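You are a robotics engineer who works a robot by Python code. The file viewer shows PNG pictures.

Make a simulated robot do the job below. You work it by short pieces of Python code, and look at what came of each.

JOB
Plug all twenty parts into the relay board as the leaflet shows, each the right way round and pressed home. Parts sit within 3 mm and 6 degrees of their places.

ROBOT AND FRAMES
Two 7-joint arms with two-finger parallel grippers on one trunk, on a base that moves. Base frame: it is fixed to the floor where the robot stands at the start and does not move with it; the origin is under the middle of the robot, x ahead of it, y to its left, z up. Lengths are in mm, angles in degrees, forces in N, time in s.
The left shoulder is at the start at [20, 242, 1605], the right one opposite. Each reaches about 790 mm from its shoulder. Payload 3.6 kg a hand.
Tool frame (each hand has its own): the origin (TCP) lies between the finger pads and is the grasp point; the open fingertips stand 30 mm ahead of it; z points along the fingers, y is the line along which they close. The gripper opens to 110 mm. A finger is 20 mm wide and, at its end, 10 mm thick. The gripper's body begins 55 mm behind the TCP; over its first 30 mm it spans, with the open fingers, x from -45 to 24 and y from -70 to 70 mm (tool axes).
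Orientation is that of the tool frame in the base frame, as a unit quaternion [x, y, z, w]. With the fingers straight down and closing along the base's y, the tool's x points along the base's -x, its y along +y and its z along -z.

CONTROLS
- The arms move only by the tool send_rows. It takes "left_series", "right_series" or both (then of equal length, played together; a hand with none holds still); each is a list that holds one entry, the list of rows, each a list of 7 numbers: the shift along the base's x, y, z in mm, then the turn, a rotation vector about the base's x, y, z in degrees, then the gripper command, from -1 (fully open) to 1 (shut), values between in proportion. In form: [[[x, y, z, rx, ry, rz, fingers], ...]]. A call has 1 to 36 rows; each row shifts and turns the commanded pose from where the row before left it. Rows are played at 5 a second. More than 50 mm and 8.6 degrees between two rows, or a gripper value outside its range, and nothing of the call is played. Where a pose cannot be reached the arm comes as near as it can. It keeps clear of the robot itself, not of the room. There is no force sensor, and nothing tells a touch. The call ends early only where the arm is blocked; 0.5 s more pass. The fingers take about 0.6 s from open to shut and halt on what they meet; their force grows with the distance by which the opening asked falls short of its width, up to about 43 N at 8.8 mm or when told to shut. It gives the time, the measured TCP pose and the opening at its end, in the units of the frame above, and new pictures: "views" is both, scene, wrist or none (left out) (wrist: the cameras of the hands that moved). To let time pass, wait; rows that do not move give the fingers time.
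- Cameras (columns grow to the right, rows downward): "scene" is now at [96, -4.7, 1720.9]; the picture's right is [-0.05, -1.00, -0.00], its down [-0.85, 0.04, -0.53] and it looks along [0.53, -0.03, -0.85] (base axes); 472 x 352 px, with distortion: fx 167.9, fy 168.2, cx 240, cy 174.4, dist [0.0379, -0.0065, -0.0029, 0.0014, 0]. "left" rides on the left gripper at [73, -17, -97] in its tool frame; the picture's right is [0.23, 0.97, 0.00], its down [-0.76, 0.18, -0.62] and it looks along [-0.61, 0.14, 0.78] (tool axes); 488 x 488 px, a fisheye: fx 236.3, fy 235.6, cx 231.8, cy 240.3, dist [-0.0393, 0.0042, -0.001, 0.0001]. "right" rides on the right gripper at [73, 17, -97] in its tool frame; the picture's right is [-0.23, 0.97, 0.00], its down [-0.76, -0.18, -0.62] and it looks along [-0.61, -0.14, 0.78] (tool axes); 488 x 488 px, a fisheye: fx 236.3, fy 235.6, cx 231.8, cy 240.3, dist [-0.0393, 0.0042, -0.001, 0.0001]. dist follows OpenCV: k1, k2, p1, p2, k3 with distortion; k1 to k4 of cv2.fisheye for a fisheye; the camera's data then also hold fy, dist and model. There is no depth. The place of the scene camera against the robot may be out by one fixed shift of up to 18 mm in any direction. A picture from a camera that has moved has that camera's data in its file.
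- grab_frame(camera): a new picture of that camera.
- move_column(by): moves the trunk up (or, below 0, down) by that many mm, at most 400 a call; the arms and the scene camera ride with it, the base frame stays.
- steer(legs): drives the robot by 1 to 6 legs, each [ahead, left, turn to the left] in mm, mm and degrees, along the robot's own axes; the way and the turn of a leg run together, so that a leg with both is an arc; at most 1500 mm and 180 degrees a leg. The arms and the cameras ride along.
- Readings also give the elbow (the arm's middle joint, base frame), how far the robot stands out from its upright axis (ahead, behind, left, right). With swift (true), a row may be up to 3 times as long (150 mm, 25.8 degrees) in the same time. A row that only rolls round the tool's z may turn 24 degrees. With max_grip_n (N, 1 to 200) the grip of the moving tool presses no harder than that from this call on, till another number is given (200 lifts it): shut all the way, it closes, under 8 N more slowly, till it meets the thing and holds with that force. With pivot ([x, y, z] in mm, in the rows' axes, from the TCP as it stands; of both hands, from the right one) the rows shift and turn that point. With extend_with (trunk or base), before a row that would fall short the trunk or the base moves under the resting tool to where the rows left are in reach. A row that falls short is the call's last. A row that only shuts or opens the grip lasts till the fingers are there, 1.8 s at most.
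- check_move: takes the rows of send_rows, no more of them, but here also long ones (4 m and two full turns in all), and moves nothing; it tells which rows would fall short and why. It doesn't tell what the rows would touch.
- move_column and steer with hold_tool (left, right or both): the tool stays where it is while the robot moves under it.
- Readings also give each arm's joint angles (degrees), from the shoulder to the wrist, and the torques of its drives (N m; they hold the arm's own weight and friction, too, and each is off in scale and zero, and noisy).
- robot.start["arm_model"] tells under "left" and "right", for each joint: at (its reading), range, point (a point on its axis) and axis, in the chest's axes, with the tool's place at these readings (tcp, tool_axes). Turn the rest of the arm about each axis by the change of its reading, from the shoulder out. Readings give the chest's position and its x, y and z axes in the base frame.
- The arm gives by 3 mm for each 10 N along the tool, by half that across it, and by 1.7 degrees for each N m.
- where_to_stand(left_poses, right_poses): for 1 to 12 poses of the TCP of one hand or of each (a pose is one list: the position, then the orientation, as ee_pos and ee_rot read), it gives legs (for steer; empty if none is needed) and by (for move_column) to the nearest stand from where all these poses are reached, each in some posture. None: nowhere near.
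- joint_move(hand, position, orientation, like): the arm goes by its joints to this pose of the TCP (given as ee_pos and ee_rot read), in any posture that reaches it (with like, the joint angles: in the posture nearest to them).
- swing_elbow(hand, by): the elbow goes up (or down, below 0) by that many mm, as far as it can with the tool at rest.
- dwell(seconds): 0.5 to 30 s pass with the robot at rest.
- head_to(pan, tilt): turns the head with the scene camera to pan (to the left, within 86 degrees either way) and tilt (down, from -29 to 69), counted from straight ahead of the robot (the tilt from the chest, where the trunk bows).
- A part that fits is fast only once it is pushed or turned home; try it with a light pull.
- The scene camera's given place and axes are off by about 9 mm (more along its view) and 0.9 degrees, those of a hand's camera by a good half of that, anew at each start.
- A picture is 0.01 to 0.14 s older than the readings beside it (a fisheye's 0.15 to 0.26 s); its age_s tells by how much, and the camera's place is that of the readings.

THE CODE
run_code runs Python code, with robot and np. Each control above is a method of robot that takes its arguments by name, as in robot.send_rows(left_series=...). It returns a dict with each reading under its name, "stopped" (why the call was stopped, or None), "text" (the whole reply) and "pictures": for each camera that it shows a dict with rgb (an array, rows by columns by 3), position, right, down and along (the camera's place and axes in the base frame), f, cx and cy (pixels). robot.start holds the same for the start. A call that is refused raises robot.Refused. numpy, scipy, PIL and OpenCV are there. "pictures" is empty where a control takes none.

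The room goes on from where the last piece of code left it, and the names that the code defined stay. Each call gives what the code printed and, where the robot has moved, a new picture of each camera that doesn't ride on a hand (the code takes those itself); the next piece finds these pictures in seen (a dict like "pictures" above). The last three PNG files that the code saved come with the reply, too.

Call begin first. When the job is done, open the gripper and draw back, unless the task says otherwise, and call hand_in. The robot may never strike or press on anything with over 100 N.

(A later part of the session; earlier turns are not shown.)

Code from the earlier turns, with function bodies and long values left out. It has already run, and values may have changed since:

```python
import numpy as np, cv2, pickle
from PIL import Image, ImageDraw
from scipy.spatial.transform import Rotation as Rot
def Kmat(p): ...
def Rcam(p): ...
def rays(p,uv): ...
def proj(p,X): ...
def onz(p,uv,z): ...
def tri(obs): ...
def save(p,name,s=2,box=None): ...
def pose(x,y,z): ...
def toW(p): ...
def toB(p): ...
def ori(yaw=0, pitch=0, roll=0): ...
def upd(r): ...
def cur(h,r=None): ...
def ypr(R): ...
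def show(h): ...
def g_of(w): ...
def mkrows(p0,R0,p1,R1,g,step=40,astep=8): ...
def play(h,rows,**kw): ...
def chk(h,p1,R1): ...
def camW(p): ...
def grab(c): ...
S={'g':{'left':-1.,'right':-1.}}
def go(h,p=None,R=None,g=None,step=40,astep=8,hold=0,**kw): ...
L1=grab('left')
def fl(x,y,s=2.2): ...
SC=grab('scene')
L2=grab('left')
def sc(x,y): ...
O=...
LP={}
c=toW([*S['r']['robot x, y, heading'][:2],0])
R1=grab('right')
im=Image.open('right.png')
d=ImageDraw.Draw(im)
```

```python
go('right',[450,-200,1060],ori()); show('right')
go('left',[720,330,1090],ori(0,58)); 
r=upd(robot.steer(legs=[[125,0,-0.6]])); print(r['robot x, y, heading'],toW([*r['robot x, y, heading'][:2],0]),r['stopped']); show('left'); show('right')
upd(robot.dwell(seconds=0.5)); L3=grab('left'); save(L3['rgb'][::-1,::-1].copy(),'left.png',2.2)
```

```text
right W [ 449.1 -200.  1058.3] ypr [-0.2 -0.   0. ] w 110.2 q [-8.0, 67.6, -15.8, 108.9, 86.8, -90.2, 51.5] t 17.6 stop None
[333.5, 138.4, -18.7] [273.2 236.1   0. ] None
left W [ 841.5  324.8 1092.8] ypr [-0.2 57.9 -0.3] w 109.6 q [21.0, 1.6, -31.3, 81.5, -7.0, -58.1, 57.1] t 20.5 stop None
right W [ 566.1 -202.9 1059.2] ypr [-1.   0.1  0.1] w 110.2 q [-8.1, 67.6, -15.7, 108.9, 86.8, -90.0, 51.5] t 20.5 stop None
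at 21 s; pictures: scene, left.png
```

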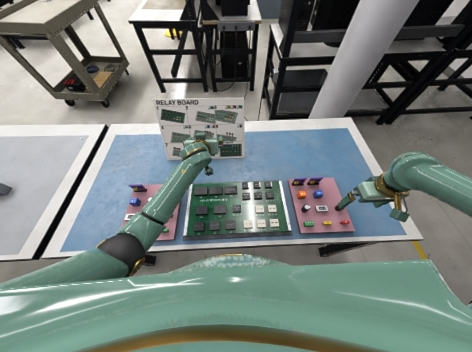

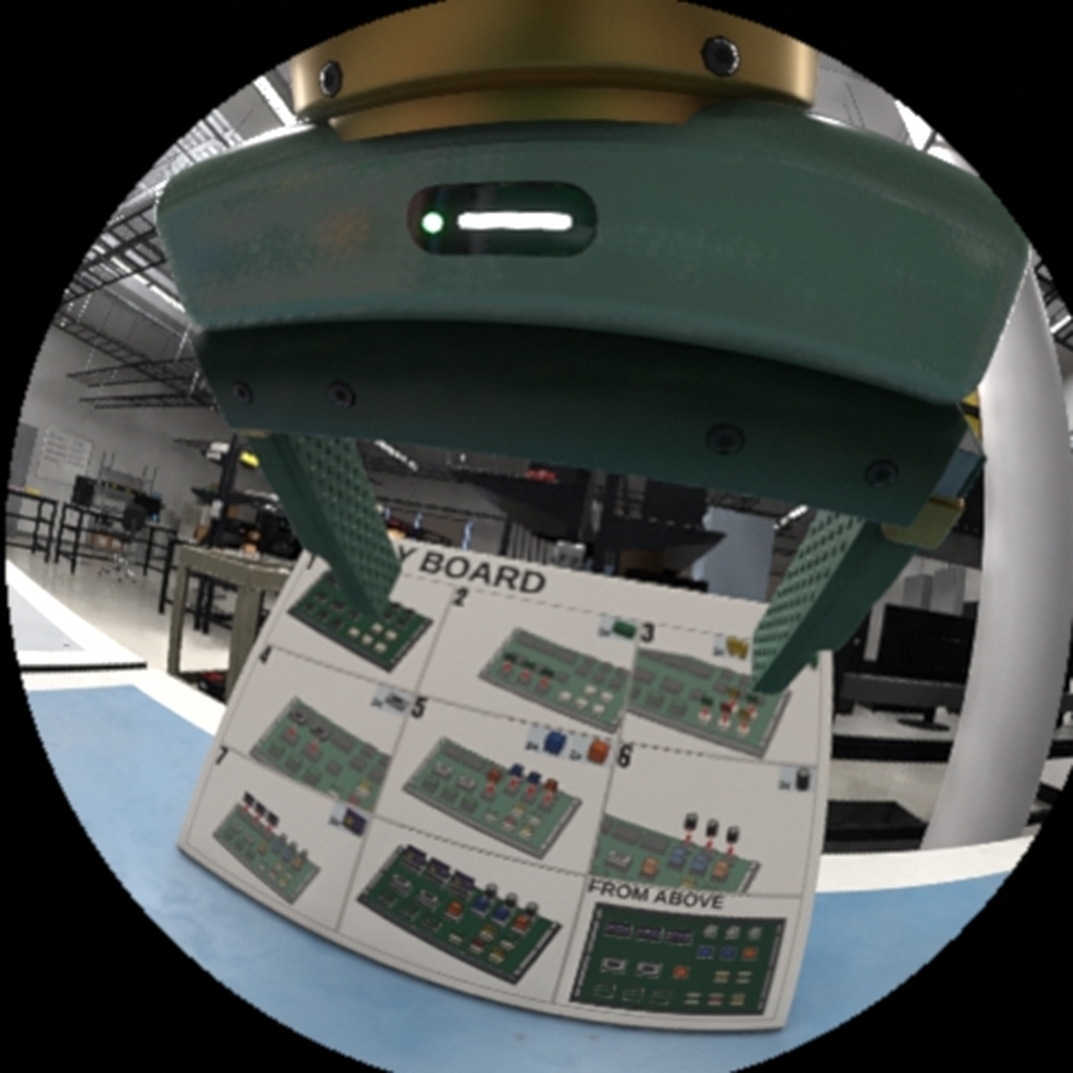

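```python
O={
'BL':[(L1,fl(271,947)),(L2,fl(240,813)),(L3,fl(178,845))],
'BR':[(L2,fl(779,954)),(L3,fl(783,1027))],
'5':[(L1,fl(517,827)),(L2,fl(465,680)),(L3,fl(419,707))],
'6':[(L1,fl(692,858)),(L2,fl(638,716)),(L3,fl(624,756))],
'2':[(L1,fl(545,734)),(L2,fl(497,588)),(L3,fl(460,598))],
'3':[(L1,fl(704,760)),(L2,fl(656,615)),(L3,fl(648,632))],
'7':[(L1,fl(320,868)),(L2,fl(284,730)),(L3,fl(221,759))],
'4':[(L1,fl(360,781)),(L2,fl(324,640)),(L3,fl(266,655))]}
LP={}
for k,o in O.items():
    LP[k],e=tri(o); print(k,LP[k],e)
A=np.array(list(LP.values())); m=A.mean(0); n=np.linalg.svd(A-m)[2][2]; n*=np.sign(n[2]); print(m,n*100,(A-m)@n)
```

```text
BL [948.7 565.5 842.3] [array([ 0.3, -0.2]), array([-0.3,  0.2]), array([0.1, 0.1])]
BR [933.3 156.7 853.3] [array([ 0.6, -0.1]), array([-0.7,  0.2])]
5 [1026.2  418.4  993.1] [array([ 0.1, -0.4]), array([-0.1,  0.2]), array([-0.1,  0.3])]
6 [1020.7  287.7  995. ] [array([-0.1, -0.3]), array([ 0.2, -0.1]), array([-0.2,  0.5])]
2 [1067.7  417.9 1066.2] [array([ 0.2, -0.4]), array([-0.1, -0. ]), array([-0.1,  0.5])]
3 [1066.  287. 1069.] [array([-0. , -0.1]), array([ 0.1, -0.2]), array([-0.1,  0.4])]
7 [984.4 549.1 917.1] [array([ 0.2, -1. ]), array([-0.2, -0. ]), array([0.1, 1.2])]
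4 [1029.1  549.   990.8] [array([-0. ,  0.2]), array([-0.1, -0.2]), array([0.2, 0. ])]
[1009.5  403.9  965.9] [-86.6   3.7  49.9] [-3.   0.7 -0.3  0.5  0.1 -1.8  2.7  0.9]
at 21 s; pictures: none, as the robot has not moved
```

```python
LM,LN=m,n
LU=np.cross([0,0,1.],LN); LU/=np.linalg.norm(LU); print(LU*100)  # to the right when facing it
LV=np.cross(LU,LN); print(LV*100)
r=upd(robot.move_column(by=-160,hold_tool='both')); print(r['text'])
```

```text
[ -4.3 -99.9   0. ]
[-49.8   2.1 -86.7]
time: 24.8
left_ee_pos: [901.4, 43.8, 1093.1]
left_ee_rot: [0.142, 0.863, -0.08, 0.477]
left_width: 109.6
left_joint angles: [27.5, -5.4, -23.7, 105.6, 9.3, -90.5, 48.5]
left_joint torques: [13.77, -3.89, 0.58, 7.1, -0.29, 0.38, -0.01]
left_elbow: [584.4, 267.7, 1032.2]
right_ee_pos: [474.0, -370.7, 1059.1]
right_ee_rot: [0.168, 0.986, 0.001, 0.001]
right_width: 110.2
right_joint angles: [0.8, 112.4, -24.4, 126.4, 111.6, -64.9, 49.2]
right_joint torques: [5.44, 9.96, 5.84, -0.52, 0.03, -0.04, 0.02]
right_elbow: [235.5, -393.3, 1410.8]
trunk travel left (down, up): [-417.0, 346.0]
robot x, y, heading: [333.3, 138.5, -18.7]
stands out: [599.0, 325.0, 300.0, 609.0]
chest position: [355.8, 128.0, 1305.5]
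chest axes: [[0.9466, -0.3164, -0.0623], [0.3171, 0.9484, 0.0002], [0.059, -0.0199, 0.9981]]
head pan, tilt: [-3.0, 57.8]
at 25 s; pictures: scene
```

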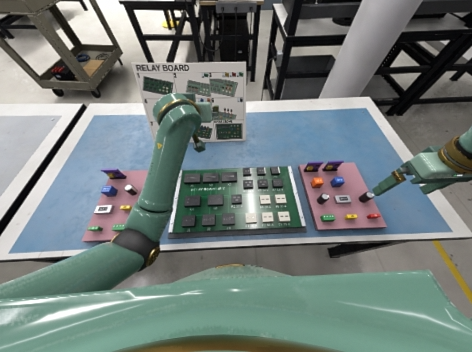

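```python
h4=r'''
def rect(p,o,u,v,w,h,s,interp=cv2.INTER_CUBIC):
    # o centre, u right, v down (unit), size w x h mm, s px/mm
    xs=(np.arange(int(w*s))+.5)/s-w/2; ys=(np.arange(int(h*s))+.5)/s-h/2
    X,Y=np.meshgrid(xs,ys)
    P=np.asarray(o,float)+X.reshape(-1,1)*np.asarray(u,float)+Y.reshape(-1,1)*np.asarray(v,float)
    uv=proj(p,P).astype(np.float32).reshape(*X.shape,2)
    return cv2.remap(p['rgb'],uv[...,0],uv[...,1],interp)
def snap(h,t=0.5):
    upd(robot.dwell(seconds=t)); return grab(h)
CAM={'left':np.array([73,-17,-97.]),'right':np.array([73,17,-97.])}
def tips(p,R):
    return np.array([p+R.apply([x,y,30]) for x in(-10,10) for y in (-65,65)])
'''
exec(h4)
PC={}
org=LP['5']+LU*(-4)+LV*(-5)   # top-left corner of middle panel
for i in range(3):
    for j in range(3):
        PC[i,j]=org+LU*(131*(j-1)+65.5)+LV*(86*(i-1)+43)
LV_={}
def viewpanel(h,i,j,D=150,pitch=64,yaw=-2.5):
    R=ori(yaw,pitch); p=PC[i,j]+LN*D-R.apply(CAM[h])
    cl=((tips(p,R)-LM)@LN).min()
    if cl<27: p=p+LN*(27-cl)
    t=chk(h,p,R); print(i,j,p,round(cl),t)
    if 'every row' not in t: return
    go(h,p,R); LV_[h,i,j]=snap(h); print(toW(S['r'][h+'_elbow']))
    return rect(LV_[h,i,j],PC[i,j],LU,LV,150,100,7)
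ims=[viewpanel('left',1,1),viewpanel('left',1,0),viewpanel('left',0,0)]
for k,a in enumerate(ims):
    if a is not None: Image.fromarray(a).save(f'p{k}.png')
```

```text
1 1 [ 994.6  375.1 1058.1] 27 every row is in reach
[ 557.7  476.6 1097.3]
1 0 [1000.2  505.9 1058.1] 27 every row is in reach
[ 546.8  565.7 1104.1]
0 0 [1043.   504.1 1132.6] 27 every row is in reach
[ 586.3  548.7 1159.2]
at 30 s; pictures: scene, p0.png, p1.png, p2.png
```

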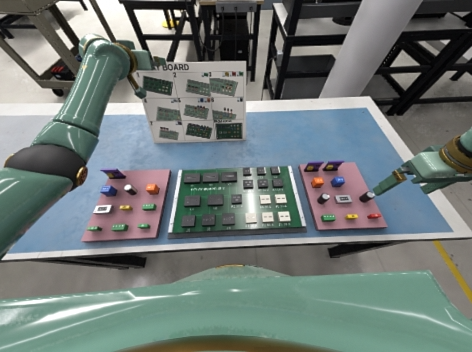

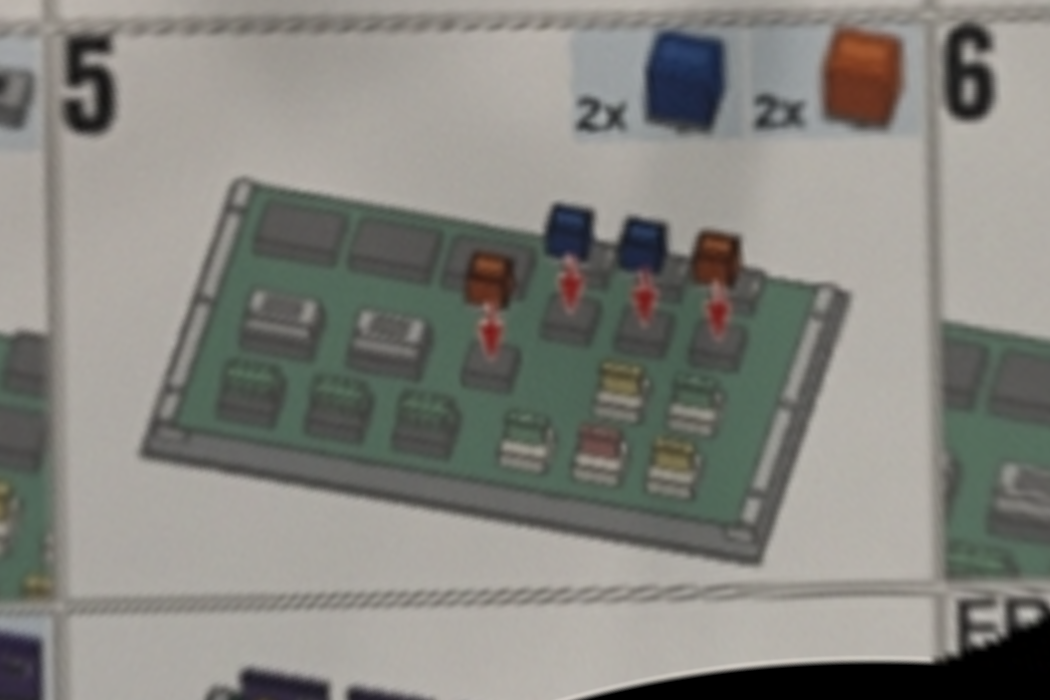

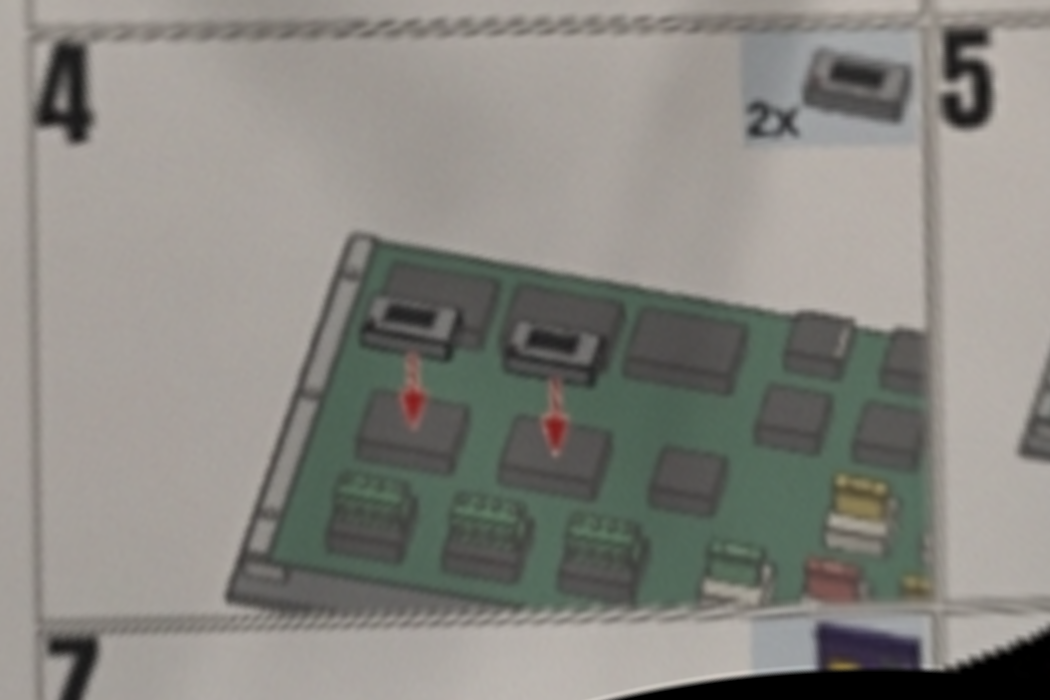

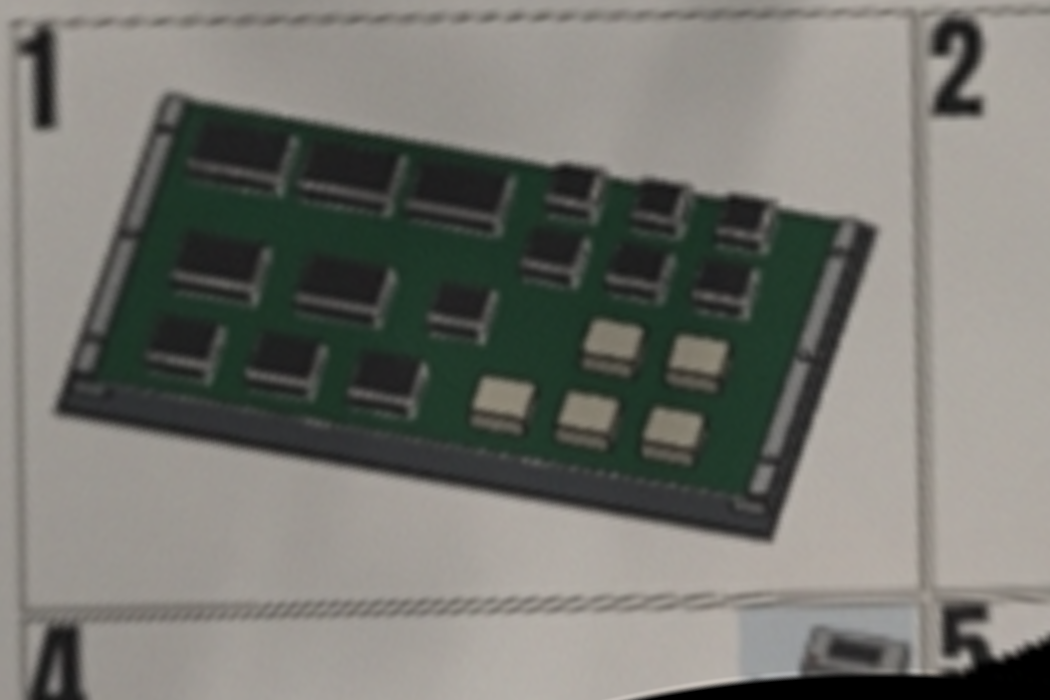

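```python
ims=[viewpanel('left',0,1),viewpanel('left',2,0),viewpanel('left',2,1)]
for k,a in enumerate(ims):
    if a is not None: Image.fromarray(a).save(f'p{k}.png')
```

```text
0 1 [1037.4  373.2 1132.6] 27 every row is in reach
[ 596.4  473.  1157.1]
2 0 [957.3 507.8 983.5] 27 every row is in reach
[ 505.   572.1 1073.8]
2 1 [951.7 376.9 983.5] 27 every row is in reach
[ 508.8  486.1 1052.1]
at 36 s; pictures: scene, p0.png, p1.png, p2.png
```

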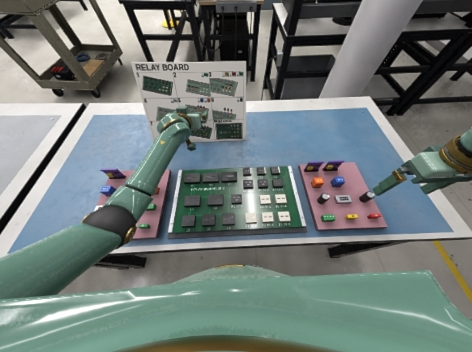

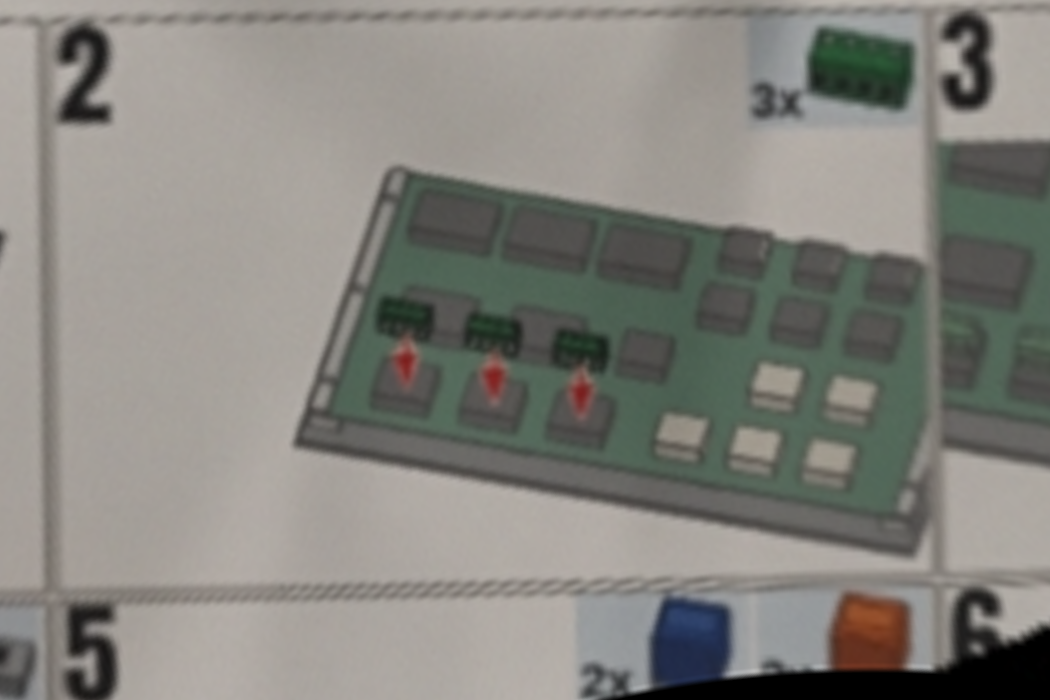

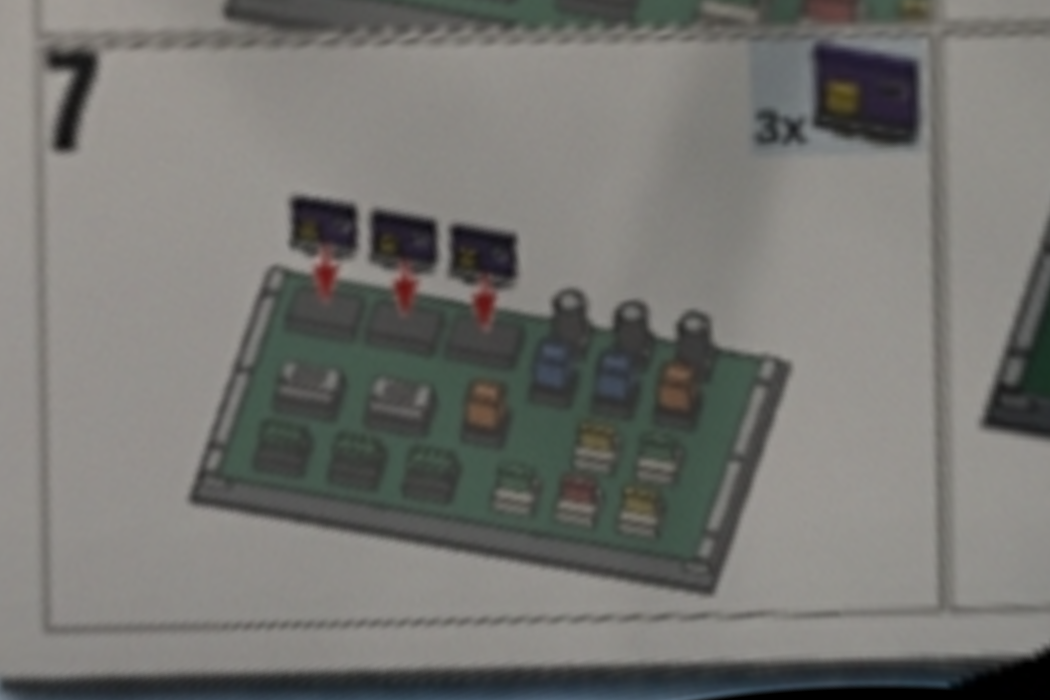

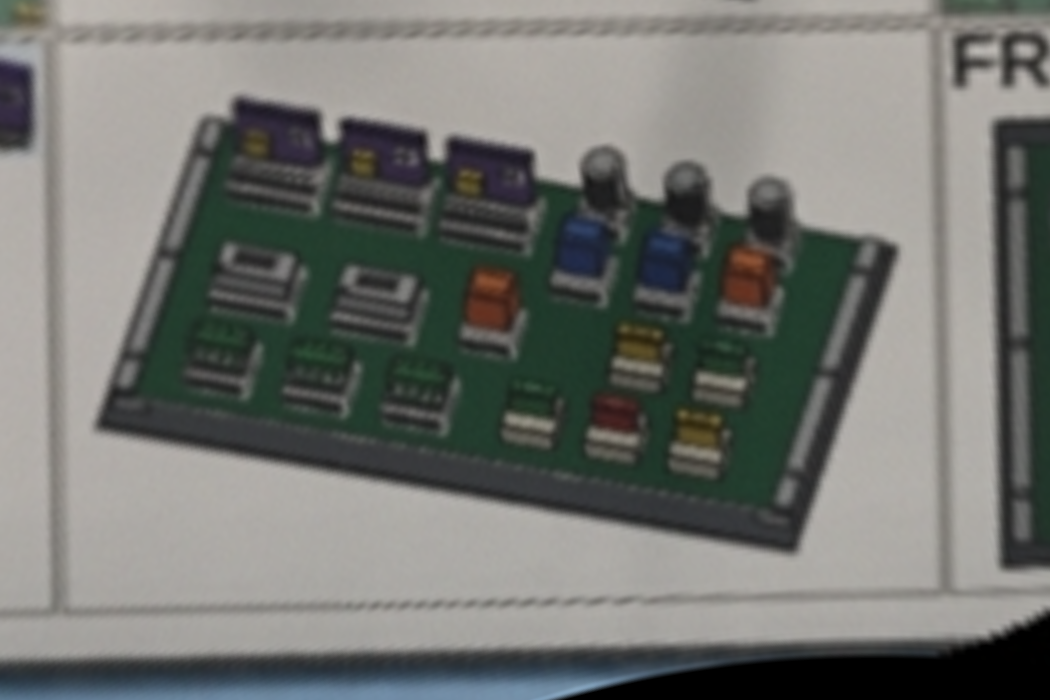

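```python
go('left',[800,560,1030],ori(0,45)); go('left',[680,600,1000],ori(0,0)); show('left'); print(toW(S['r']['left_elbow']))
go('right',[800,100,1060],ori(0,60)); show('right'); print(toW(S['r']['right_elbow']))
ims=[viewpanel('right',1,2),viewpanel('right',0,2),viewpanel('right',2,2,pitch=58)]
for k,a in enumerate(ims):
    if a is not None: Image.fromarray(a).save(f'p{k}.png')
```

```text
left W [683.6 599.3 998.2] ypr [ 0.2 -0.1 -0. ] w 109.6 q [24.7, 47.9, -17.3, 107.9, 108.1, -139.9, 80.6] t 39.6 stop None
[ 419.8  703.8 1112.8]
right W [ 802.4   99.6 1059.5] ypr [ 0.3 59.8 -0.5] w 110.2 q [34.8, 26.4, -48.8, 115.8, 21.8, -93.3, 82.6] t 43.0 stop None
[ 485.8 -126.7 1063.6]
1 2 [ 987.5  210.2 1058.1] 27 every row is in reach
[ 591.2   39.3 1154.6]
0 2 [1030.4  208.4 1132.6] 27 every row is in reach
[ 611.1   72.6 1223. ]
2 2 [940.1 212.2 974.6] 20 every row is in reach
[ 565.5   26.6 1113.3]
at 49 s; pictures: scene, p0.png, p1.png, p2.png
```

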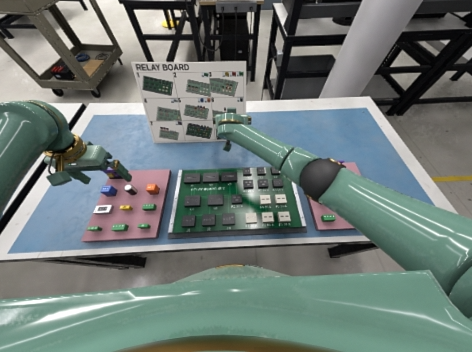

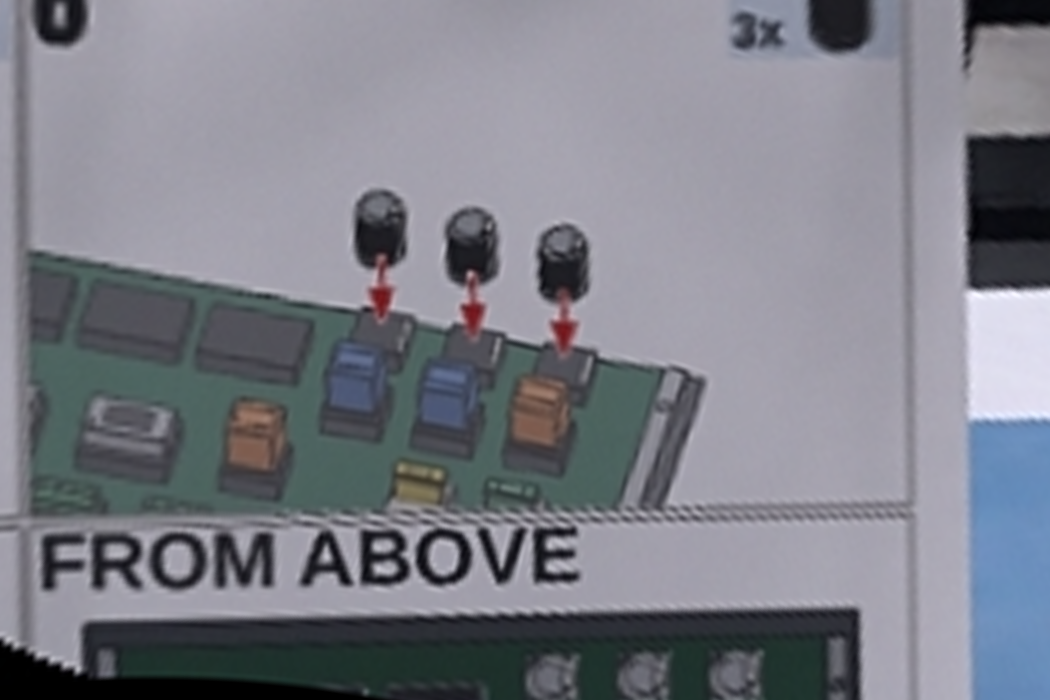

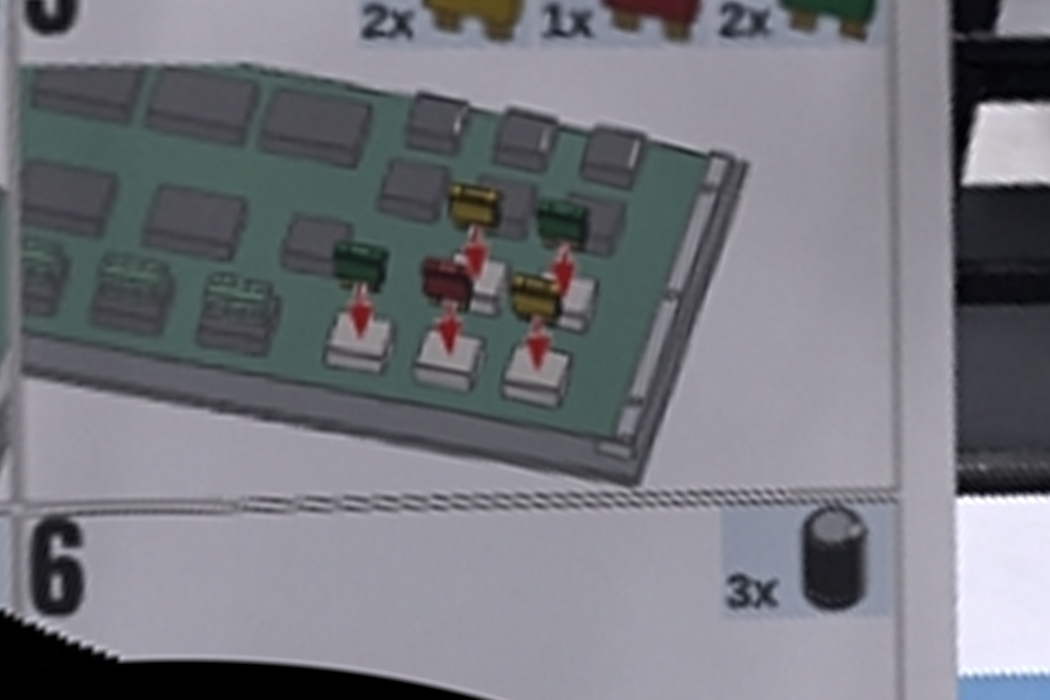

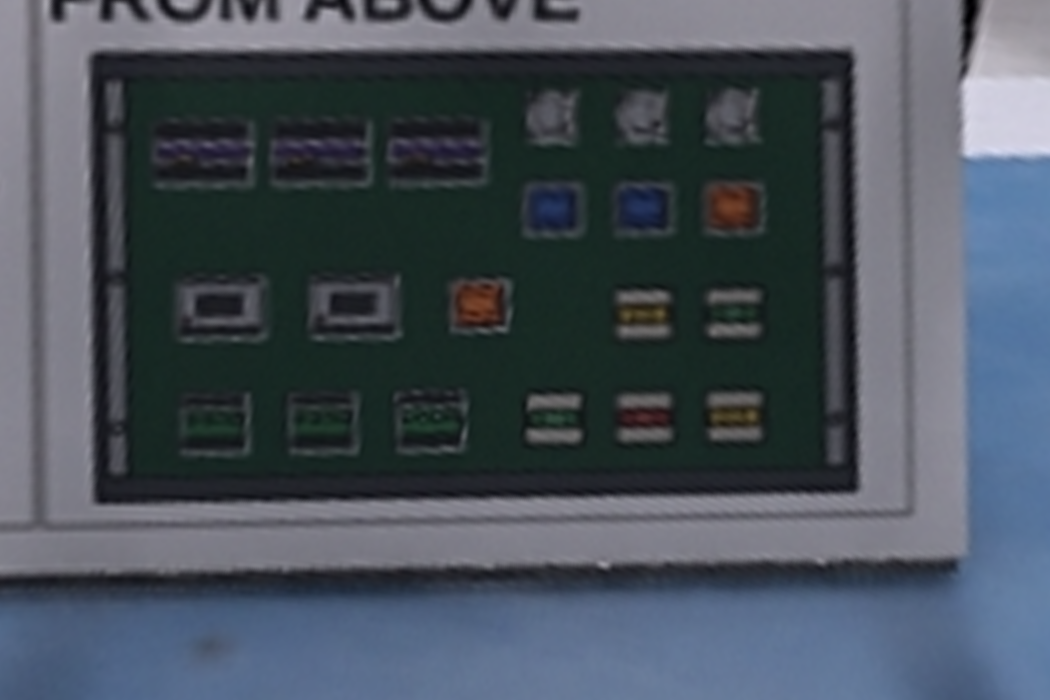

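```python
viewpanel('right',2,1,pitch=58,yaw=5); viewpanel('right',1,1,pitch=58,yaw=5)
for k,(i,j) in enumerate([(2,1),(1,1)]):
    if ('right',i,j) in LV_: Image.fromarray(rect(LV_['right',i,j],PC[i,j]-LV*12,LU,LV,150,100,7)).save(f'p{k}.png')
go('right',[800,50,1050],ori(0,45)); go('right',[700,-140,980],ori(0,0)); show('right')
R2=snap('right'); save(R2['rgb'][::-1,::-1].copy(),'right.png',2.2)
```

```text
2 1 [940.6 359.3 978.6] 12 right hand would fall short: row 3 (row 3: joint 2 at its end (1 is at the shoulder); short by 43.0 mm and 2.0 degrees; the last pose is in reach with the trunk moved by -150.0 mm; with extend_with the robot looks for a place from which the rows are in reach)
1 1 [ 983.4  357.4 1053.2] 12 right hand would fall short: row 3, 4 (row 3: joint 2 at its end (1 is at the shoulder); short by 21.0 mm and 1.0 degrees; the last pose is in reach with the trunk moved by -100.0 mm; with extend_with the robot looks for a place from which the rows are in reach)
right W [ 701.9 -138.9  979.3] ypr [ 0.1  0.  -0.1] w 110.2 q [34.3, 54.4, -33.9, 100.7, 101.5, -120.2, 69.1] t 52.8 stop None
at 53 s; pictures: scene, right.png
```

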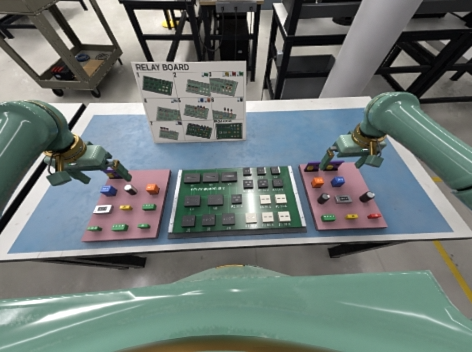

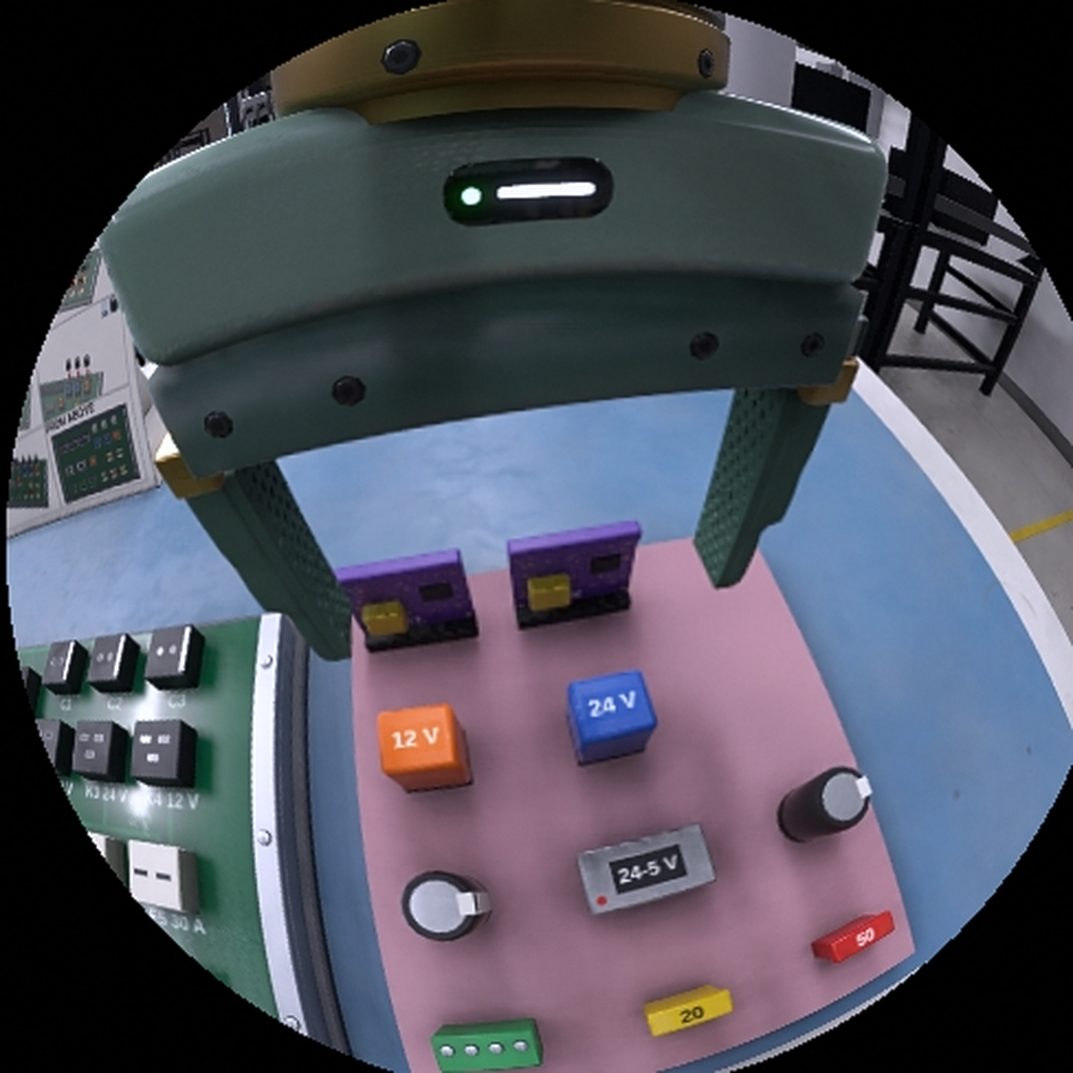

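```python
DS={'left':[],'right':[]}
DS['right'].append(R2)
def tour(h,lst):
    for (x,y,z,yaw,pit,rol) in lst:
        R=ori(yaw,pit,rol); t=chk(h,[x,y,z],R)
        if 'every row' not in t: print('skip',(x,y,z,yaw,pit,rol),t[:150]); continue
        go(h,[x,y,z],R); p=snap(h); DS[h].append(p)
        print(len(DS[h])-1,p['tp'],ypr(p['tR']),S['r'][h+'_joint angles'],toW(S['r'][h+'_elbow']))
tour('right',[(620,-140,965,0,0,0),(780,-140,975,0,0,0),(680,-120,975,45,0,0),(660,-100,975,90,0,0),(680,-150,975,-45,0,0),(660,-170,975,-90,0,0),
 (660,60,960,-90,0,0),(700,80,950,-45,0,0),(620,90,945,0,0,0),(700,90,945,0,0,0),(790,90,945,0,0,0),(700,130,950,45,0,0),(660,150,950,90,0,0),(700,130,1020,0,15,0),(720,200,960,20,20,0),(640,200,950,0,0,15),(680,60,960,0,10,-15)])
```

```text
1 [ 620.5 -138.5  963.1] [-0.   0.  -0.1] [16.4, 65.9, -28.2, 117.5, 97.3, -108.3, 70.9] [ 372.1 -282.8 1170.2]
2 [ 780.6 -142.7  975.2] [ 0.1  0.  -0.1] [46.2, 42.0, -35.6, 78.7, 95.5, -122.4, 59.4] [ 496.6 -202.6 1140.2]
3 [ 679.5 -118.8  974.3] [44.6  0.1 -0. ] [28.7, 53.7, -30.1, 107.4, 101.3, -122.9, 29.8] [ 423.9 -251.  1134.3]
4 [ 659.8 -100.4  976.6] [89.9 -0.2 -0.1] [25.6, 53.2, -29.1, 113.2, 101.8, -125.7, -9.5] [ 414.4 -250.9 1129.3]
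5 [ 680.5 -149.7  975.5] [-44.7  -0.2   0. ] [30.8, 59.8, -34.3, 104.7, 101.4, -114.5, 112.1] [ 416.8 -271.2 1162.6]
6 [ 659.1 -169.1  974.8] [-90.3   0.5   0.2] [27.2, 66.4, -34.0, 107.8, 101.0, -107.7, 154.0] [ 394.7 -287.  1180.7]
skip (660, 60, 960, -90, 0, 0) right hand would fall short: row 4, 5 (row 4: joint 3, 7 at its end (1 is at the shoulder); short by 25.0 mm and 0.0 degrees; another posture of the a
7 [699.1  79.8 952.1] [-45.   -0.2  -0.1] [44.2, 29.0, -54.0, 102.0, 96.2, -129.0, 145.6] [ 516.4 -139.2 1098. ]
8 [618.9  90.8 941.7] [-0.1 -0.1  0.1] [36.5, 33.2, -57.0, 117.8, 95.1, -131.8, 112.8] [ 480.3 -158.  1080.4]
9 [699.1  90.2 945.6] [-0.1 -0.   0.1] [42.7, 26.5, -52.6, 100.7, 94.1, -130.1, 100.5] [ 510.  -127.9 1088.2]
10 [791.1  89.  945.5] [ 0.5  0.1 -0.1] [51.3, 16.8, -49.3, 74.9, 86.4, -122.6, 81.2] [ 557.5  -74.8 1110.1]
11 [700.8 131.3 948.6] [44.6  0.1 -0. ] [45.1, 20.7, -55.9, 97.7, 93.6, -131.2, 60.1] [ 527.3  -94.  1088.8]
12 [658.6 148.7 950.2] [90.3  0.  -0.2] [42.2, 20.8, -58.2, 106.0, 95.7, -135.7, 24.6] [ 514.8  -99.1 1077.9]
13 [ 700.9  130.2 1021.2] [-0.1 14.6  0.2] [49.5, 25.0, -57.4, 114.1, 92.6, -136.3, 116.5] [ 539.5 -116.2 1110.1]
14 [720.3 198.8 959.1] [19.9 20.2 -0.3] [42.9, 16.4, -60.0, 102.8, 66.1, -113.2, 80.5] [ 522.5  -68.9 1074.6]
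15 [639.3 201.2 949.8] [-0.2 -0.  15.3] [35.9, 18.8, -54.2, 108.8, 86.5, -119.0, 104.1] [ 491.6  -85.5 1052.4]
16 [679.9  59.3 961. ] [  0.1   9.8 -14.9] [46.8, 31.2, -64.7, 111.5, 92.9, -142.5, 120.3] [ 513.9 -145.2 1106.1]
at 89 s; pictures: scene
```

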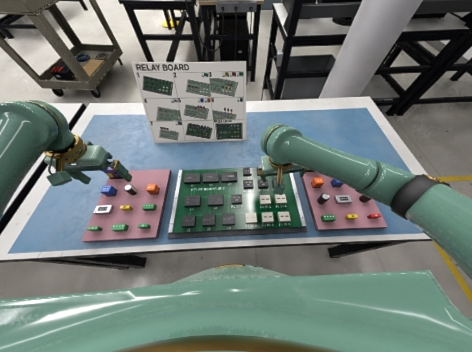

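```python
go('right',[650,-150,980],ori()); 
DS['left'].append(snap('left'))
tour('left',[(620,610,965,0,0,0),(700,610,975,0,0,0),(780,610,975,0,0,0),(680,590,975,-45,0,0),(660,570,975,-90,0,0),(680,620,975,45,0,0),(660,640,975,90,0,0),
 (700,390,960,45,0,0),(620,380,945,0,0,0),(700,380,945,0,0,0),(790,380,945,0,0,0),(700,340,950,-45,0,0),(660,320,950,-90,0,0),(700,340,1020,0,15,0),(720,270,960,-20,20,0),(640,270,950,0,0,-15),(680,410,960,0,10,15)])
pickle.dump(DS,open('DS.pkl','wb'))
for k,(h,i) in enumerate([('left',2),('left',10),('right',9)]): save(DS[h][i]['rgb'][::-1,::-1].copy(),f'p{k}.png',2.2)
```

```text
1 [621.1 611.2 965.2] [-0.1 -0.1 -0. ] [5.8, 49.9, -6.4, 117.3, 100.7, -132.2, 74.0] [ 354.2  714.1 1101.4]
2 [698.6 609.2 974.9] [-0.1 -0.1  0.3] [24.6, 43.7, -15.7, 101.5, 100.8, -137.8, 72.5] [ 427.9  685.5 1097. ]
3 [780.  610.3 976.4] [-0.1  0.1  0. ] [40.0, 33.5, -18.6, 79.4, 90.4, -135.9, 60.6] [ 498.1  639.  1102.4]
4 [680.4 589.6 973.8] [-44.6   0.   -0.3] [21.9, 44.4, -16.7, 107.1, 102.1, -137.6, 32.7] [ 417.3  688.8 1095.1]
5 [660.9 570.2 976.5] [-89.9  -0.1  -0.1] [19.4, 45.0, -17.4, 113.0, 103.9, -139.4, -6.5] [ 407.4  689.7 1093.4]
6 [678.9 620.5 973.6] [45.  -0.1  0.2] [24.1, 54.3, -23.1, 104.8, 101.2, -123.8, 114.0] [ 412.4  722.6 1134.3]
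7 [659.4 639.1 974.4] [89.9 -0.  -0.3] [19.3, 60.6, -21.5, 107.5, 100.9, -116.6, 155.0] [ 388.5  741.7 1151.3]
8 [700.  389.7 961. ] [44.9  0.3  0.2] [41.6, 27.2, -48.7, 102.9, 98.0, -136.4, 148.4] [ 509.6  597.1 1087.9]
9 [620.  381.  943.2] [ 0.1 -0.4  0.2] [30.8, 30.0, -49.5, 117.9, 96.7, -140.4, 114.3] [ 464.5  612.5 1062.2]
10 [702.  380.9 944.7] [0.2 0.2 0.1] [37.4, 22.8, -44.8, 100.6, 92.6, -137.6, 100.7] [ 499.1  577.1 1069.1]
11 [787.9 378.9 946.3] [-0.2  0.1 -0.2] [46.7, 13.8, -40.7, 76.6, 82.9, -129.0, 81.5] [ 545.9  532.1 1091.9]
12 [699.6 338.8 949.5] [-44.9  -0.1  -0.3] [40.1, 17.8, -48.5, 98.0, 93.5, -139.1, 60.6] [ 515.5  550.1 1070.5]
13 [661.5 321.7 950.7] [-90.3  -0.    0.2] [39.1, 19.3, -54.1, 105.9, 95.6, -140.2, 25.0] [ 510.2  555.1 1062.2]
14 [ 699.6  338.2 1019.6] [ 0.3 15.1  0.1] [46.0, 23.8, -54.0, 114.9, 91.9, -140.1, 117.2] [ 528.7  577.2 1095.5]
15 [720.1 272.4 960.5] [-20.2  19.9  -0.4] [40.5, 15.5, -56.4, 103.0, 65.6, -114.8, 78.2] [ 515.   534.8 1066.8]
16 [638.9 268.7 949. ] [  0.1  -0.1 -14.6] [33.1, 17.1, -50.8, 109.0, 86.4, -123.5, 104.5] [ 487.1  545.1 1048.2]
17 [681.9 409.4 963.2] [-0.2 10.1 14.7] [46.2, 31.5, -63.5, 112.0, 93.0, -143.4, 120.4] [ 515.4  616.3 1105.6]
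at 127 s; pictures: scene, p0.png, p1.png, p2.png
```

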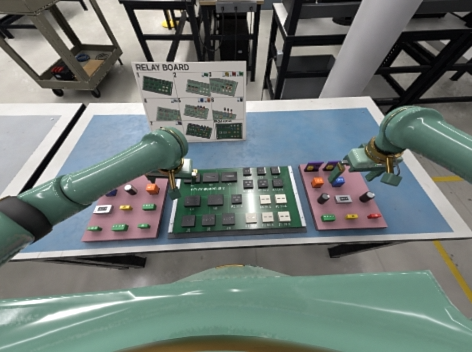

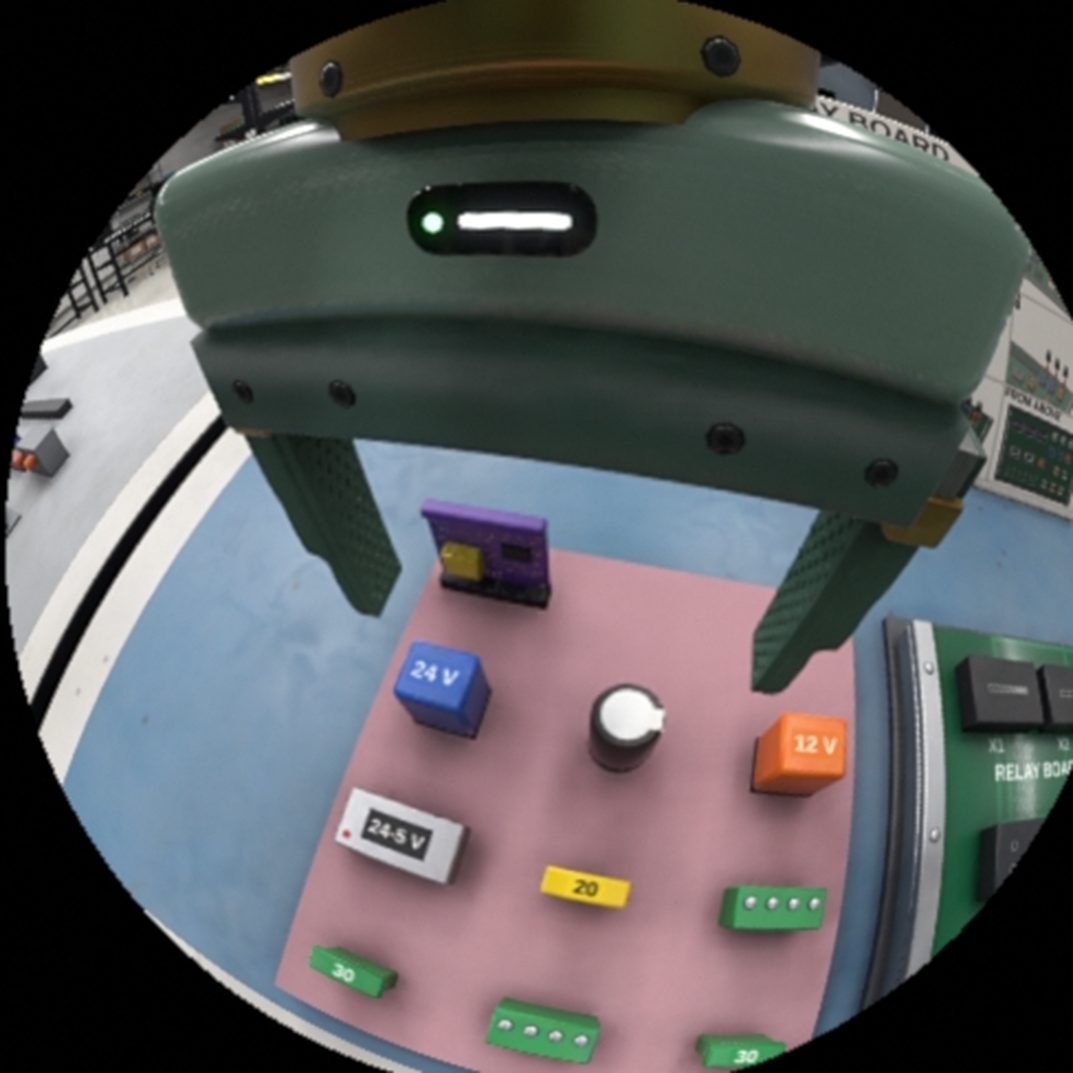

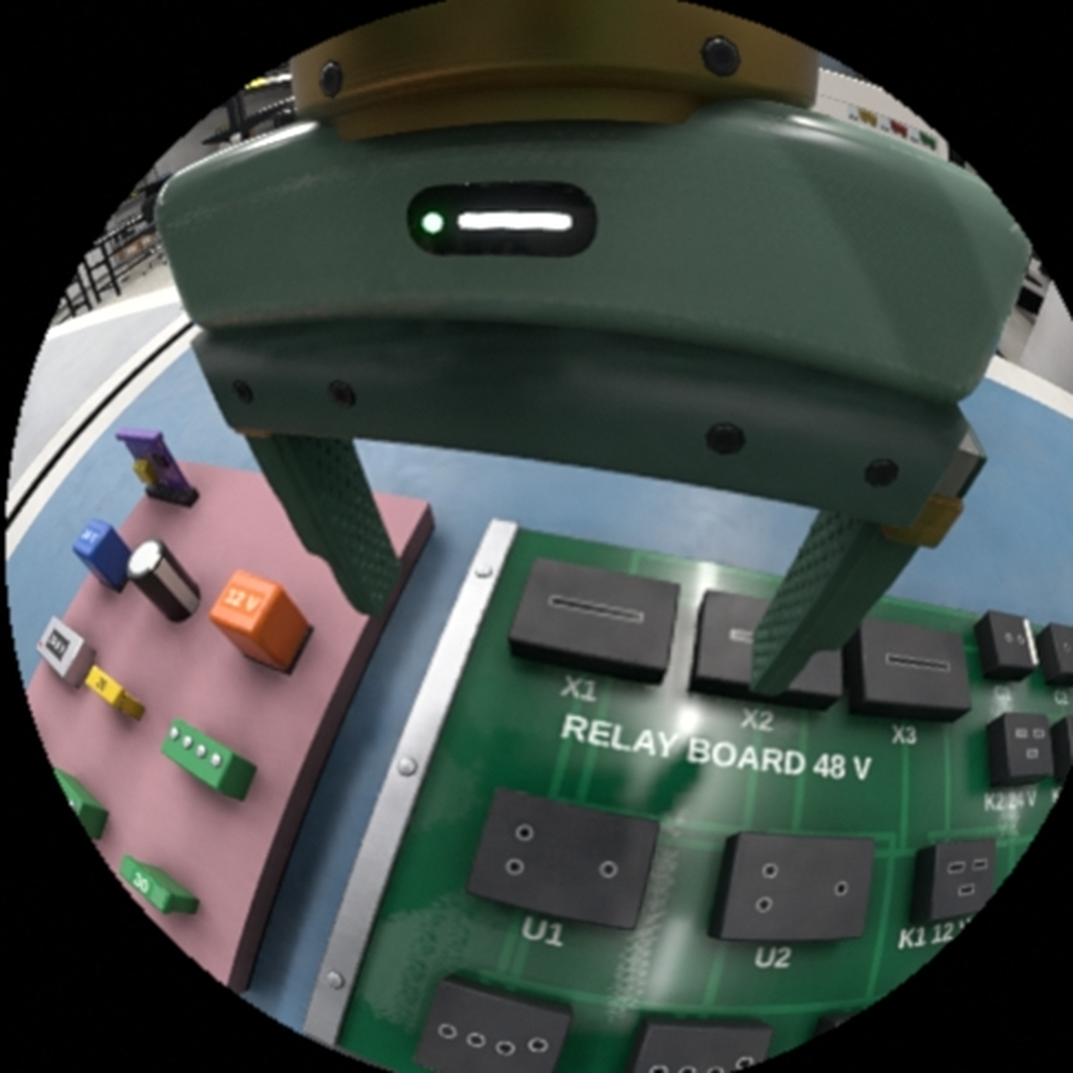

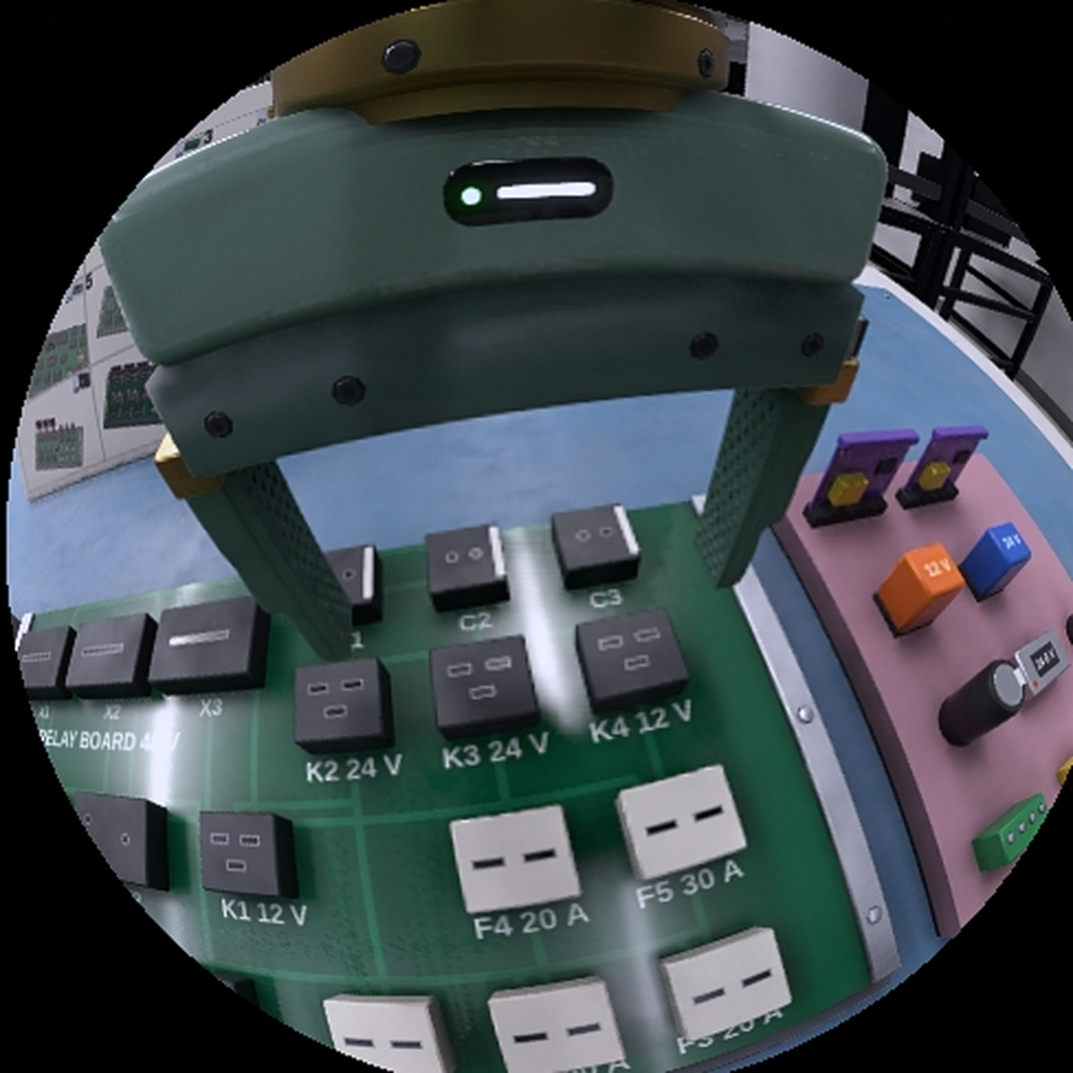

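```python
from scipy.optimize import least_squares
from scipy.sparse import lil_matrix
polys={'left':[(0,345),(190,345),(220,436),(240,440),(300,555),(350,620),(388,625),(408,570),(357,445),(600,476),(812,516),(745,635),(745,700),(783,702),(855,645),(905,555),(945,552),(995,460),(1073,460),(1073,1073),(0,1073)],
'right':[(0,385),(145,385),(155,478),(180,507),(260,620),(318,670),(357,665),(357,595),(288,466),(500,417),(730,397),(688,545),(712,597),(750,593),(790,523),(835,410),(868,380),(1073,380),(1073,1073),(0,1073)]}
MASK={}
for h in polys:
    m_=np.zeros((488,488),np.uint8); cv2.fillPoly(m_,[np.int32([fl(*q) for q in polys[h]])],255)
    valid=(np.max([d['rgb'].max(2) for d in DS[h]],0)>25).astype(np.uint8)
    valid=cv2.erode(cv2.morphologyEx(valid,cv2.MORPH_CLOSE,np.ones((9,9))),np.ones((7,7)))
    MASK[h]=m_*valid
# nominal mounts
MOUNT={}
for h in DS:
    Rs=Rot.concatenate([d['tR'].inv()*Rot.from_matrix(Rcam(d)) for d in DS[h]])
    Rm=Rs.mean(); 
    ts=np.array([(Rot.from_matrix(Rcam(d))*Rm.inv()).inv().apply(d['position']-d['tp']) for d in DS[h]])
    MOUNT[h]=(Rm,ts.mean(0)); print(h,np.round(Rm.as_matrix().T*1000),ts.mean(0).round(2).tolist(),ts.std(0).round(2).tolist(),np.degrees((Rs*Rm.inv()).magnitude()).max())
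sift=cv2.SIFT_create(contrastThreshold=0.02)
ZP=868
def feats(d):
    o=np.array([660,d['position'][1],ZP]); s=2.5; w,hh=440,320
    u=np.array([0,-1,0.]); v=np.array([-1,0,0.])
    im=rect(d,o,u,v,w,hh,s); mk=rect({**d,'rgb':MASK[d['cam']]},o,u,v,w,hh,s,cv2.INTER_NEAREST)
    g=cv2.cvtColor(im,cv2.COLOR_RGB2GRAY)
    kp,de=sift.detectAndCompute(g,cv2.erode(mk,np.ones((15,15))))
    keep=[i for i,k in enumerate(kp) if k.size<25]
    kp=[kp[i] for i in keep]; de=de[keep]
    xy=np.array([k.pt for k in kp])-0.25
    P=o+((xy[:,0:1]+.5)/s-w/2)*u+((xy[:,1:2]+.5)/s-hh/2)*v
    ok=np.linalg.norm(P-d['position'],axis=1)<300
    return proj(d,P)[ok],P[ok],de[ok],np.array([k.angle for k in kp])[ok]
ALL=DS['left']+DS['right']
F=[feats(d) for d in ALL]; print([len(f[0]) for f in F])
bf=cv2.BFMatcher()
M=[]
for a in range(len(ALL)):
    for b in range(a+1,len(ALL)):
        if np.linalg.norm(ALL[a]['position']-ALL[b]['position'])>300: continue
        dd=np.linalg.norm(F[a][1][:,None]-F[b][1][None],axis=2)
        D=np.sqrt(np.maximum(((F[a][2]**2).sum(1)[:,None]+(F[b][2]**2).sum(1)[None]-2*F[a][2]@F[b][2].T),0))
        da=np.abs((F[a][3][:,None]-F[b][3][None]+180)%360-180)
        D[(dd>24)|(da>20)]=1e4
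        j=D.argmin(1); s_=np.sort(D,1)
        for i in range(len(j)):
            if s_[i,0]<220 and s_[i,0]<0.7*s_[i,1] and D[:,j[i]].argmin()==i: M.append((a,b,*F[a][0][i],*F[b][0][j[i]]))
M=np.array(M); print(len(M))
```

```text
left [[ 227.  974.    0.]
 [-762.  178. -623.]
 [-607.  141.  782.]] [72.61, -16.77, -96.39] [0.66, 0.72, 0.75] 0.20247618527863978
right [[-227.  974.    0.]
 [-762. -178. -623.]
 [-607. -142.  782.]] [73.24, 16.78, -97.13] [0.81, 0.91, 0.83] 0.19359610208561948
[439, 302, 400, 266, 367, 463, 340, 277, 622, 609, 733, 450, 797, 582, 637, 672, 805, 533, 961, 788, 760, 966, 785, 1035, 910, 1541, 1538, 1473, 1180, 1826, 1394, 1237, 1322, 1998, 1140]
14321
at 127 s; pictures: none, as the robot has not moved
```

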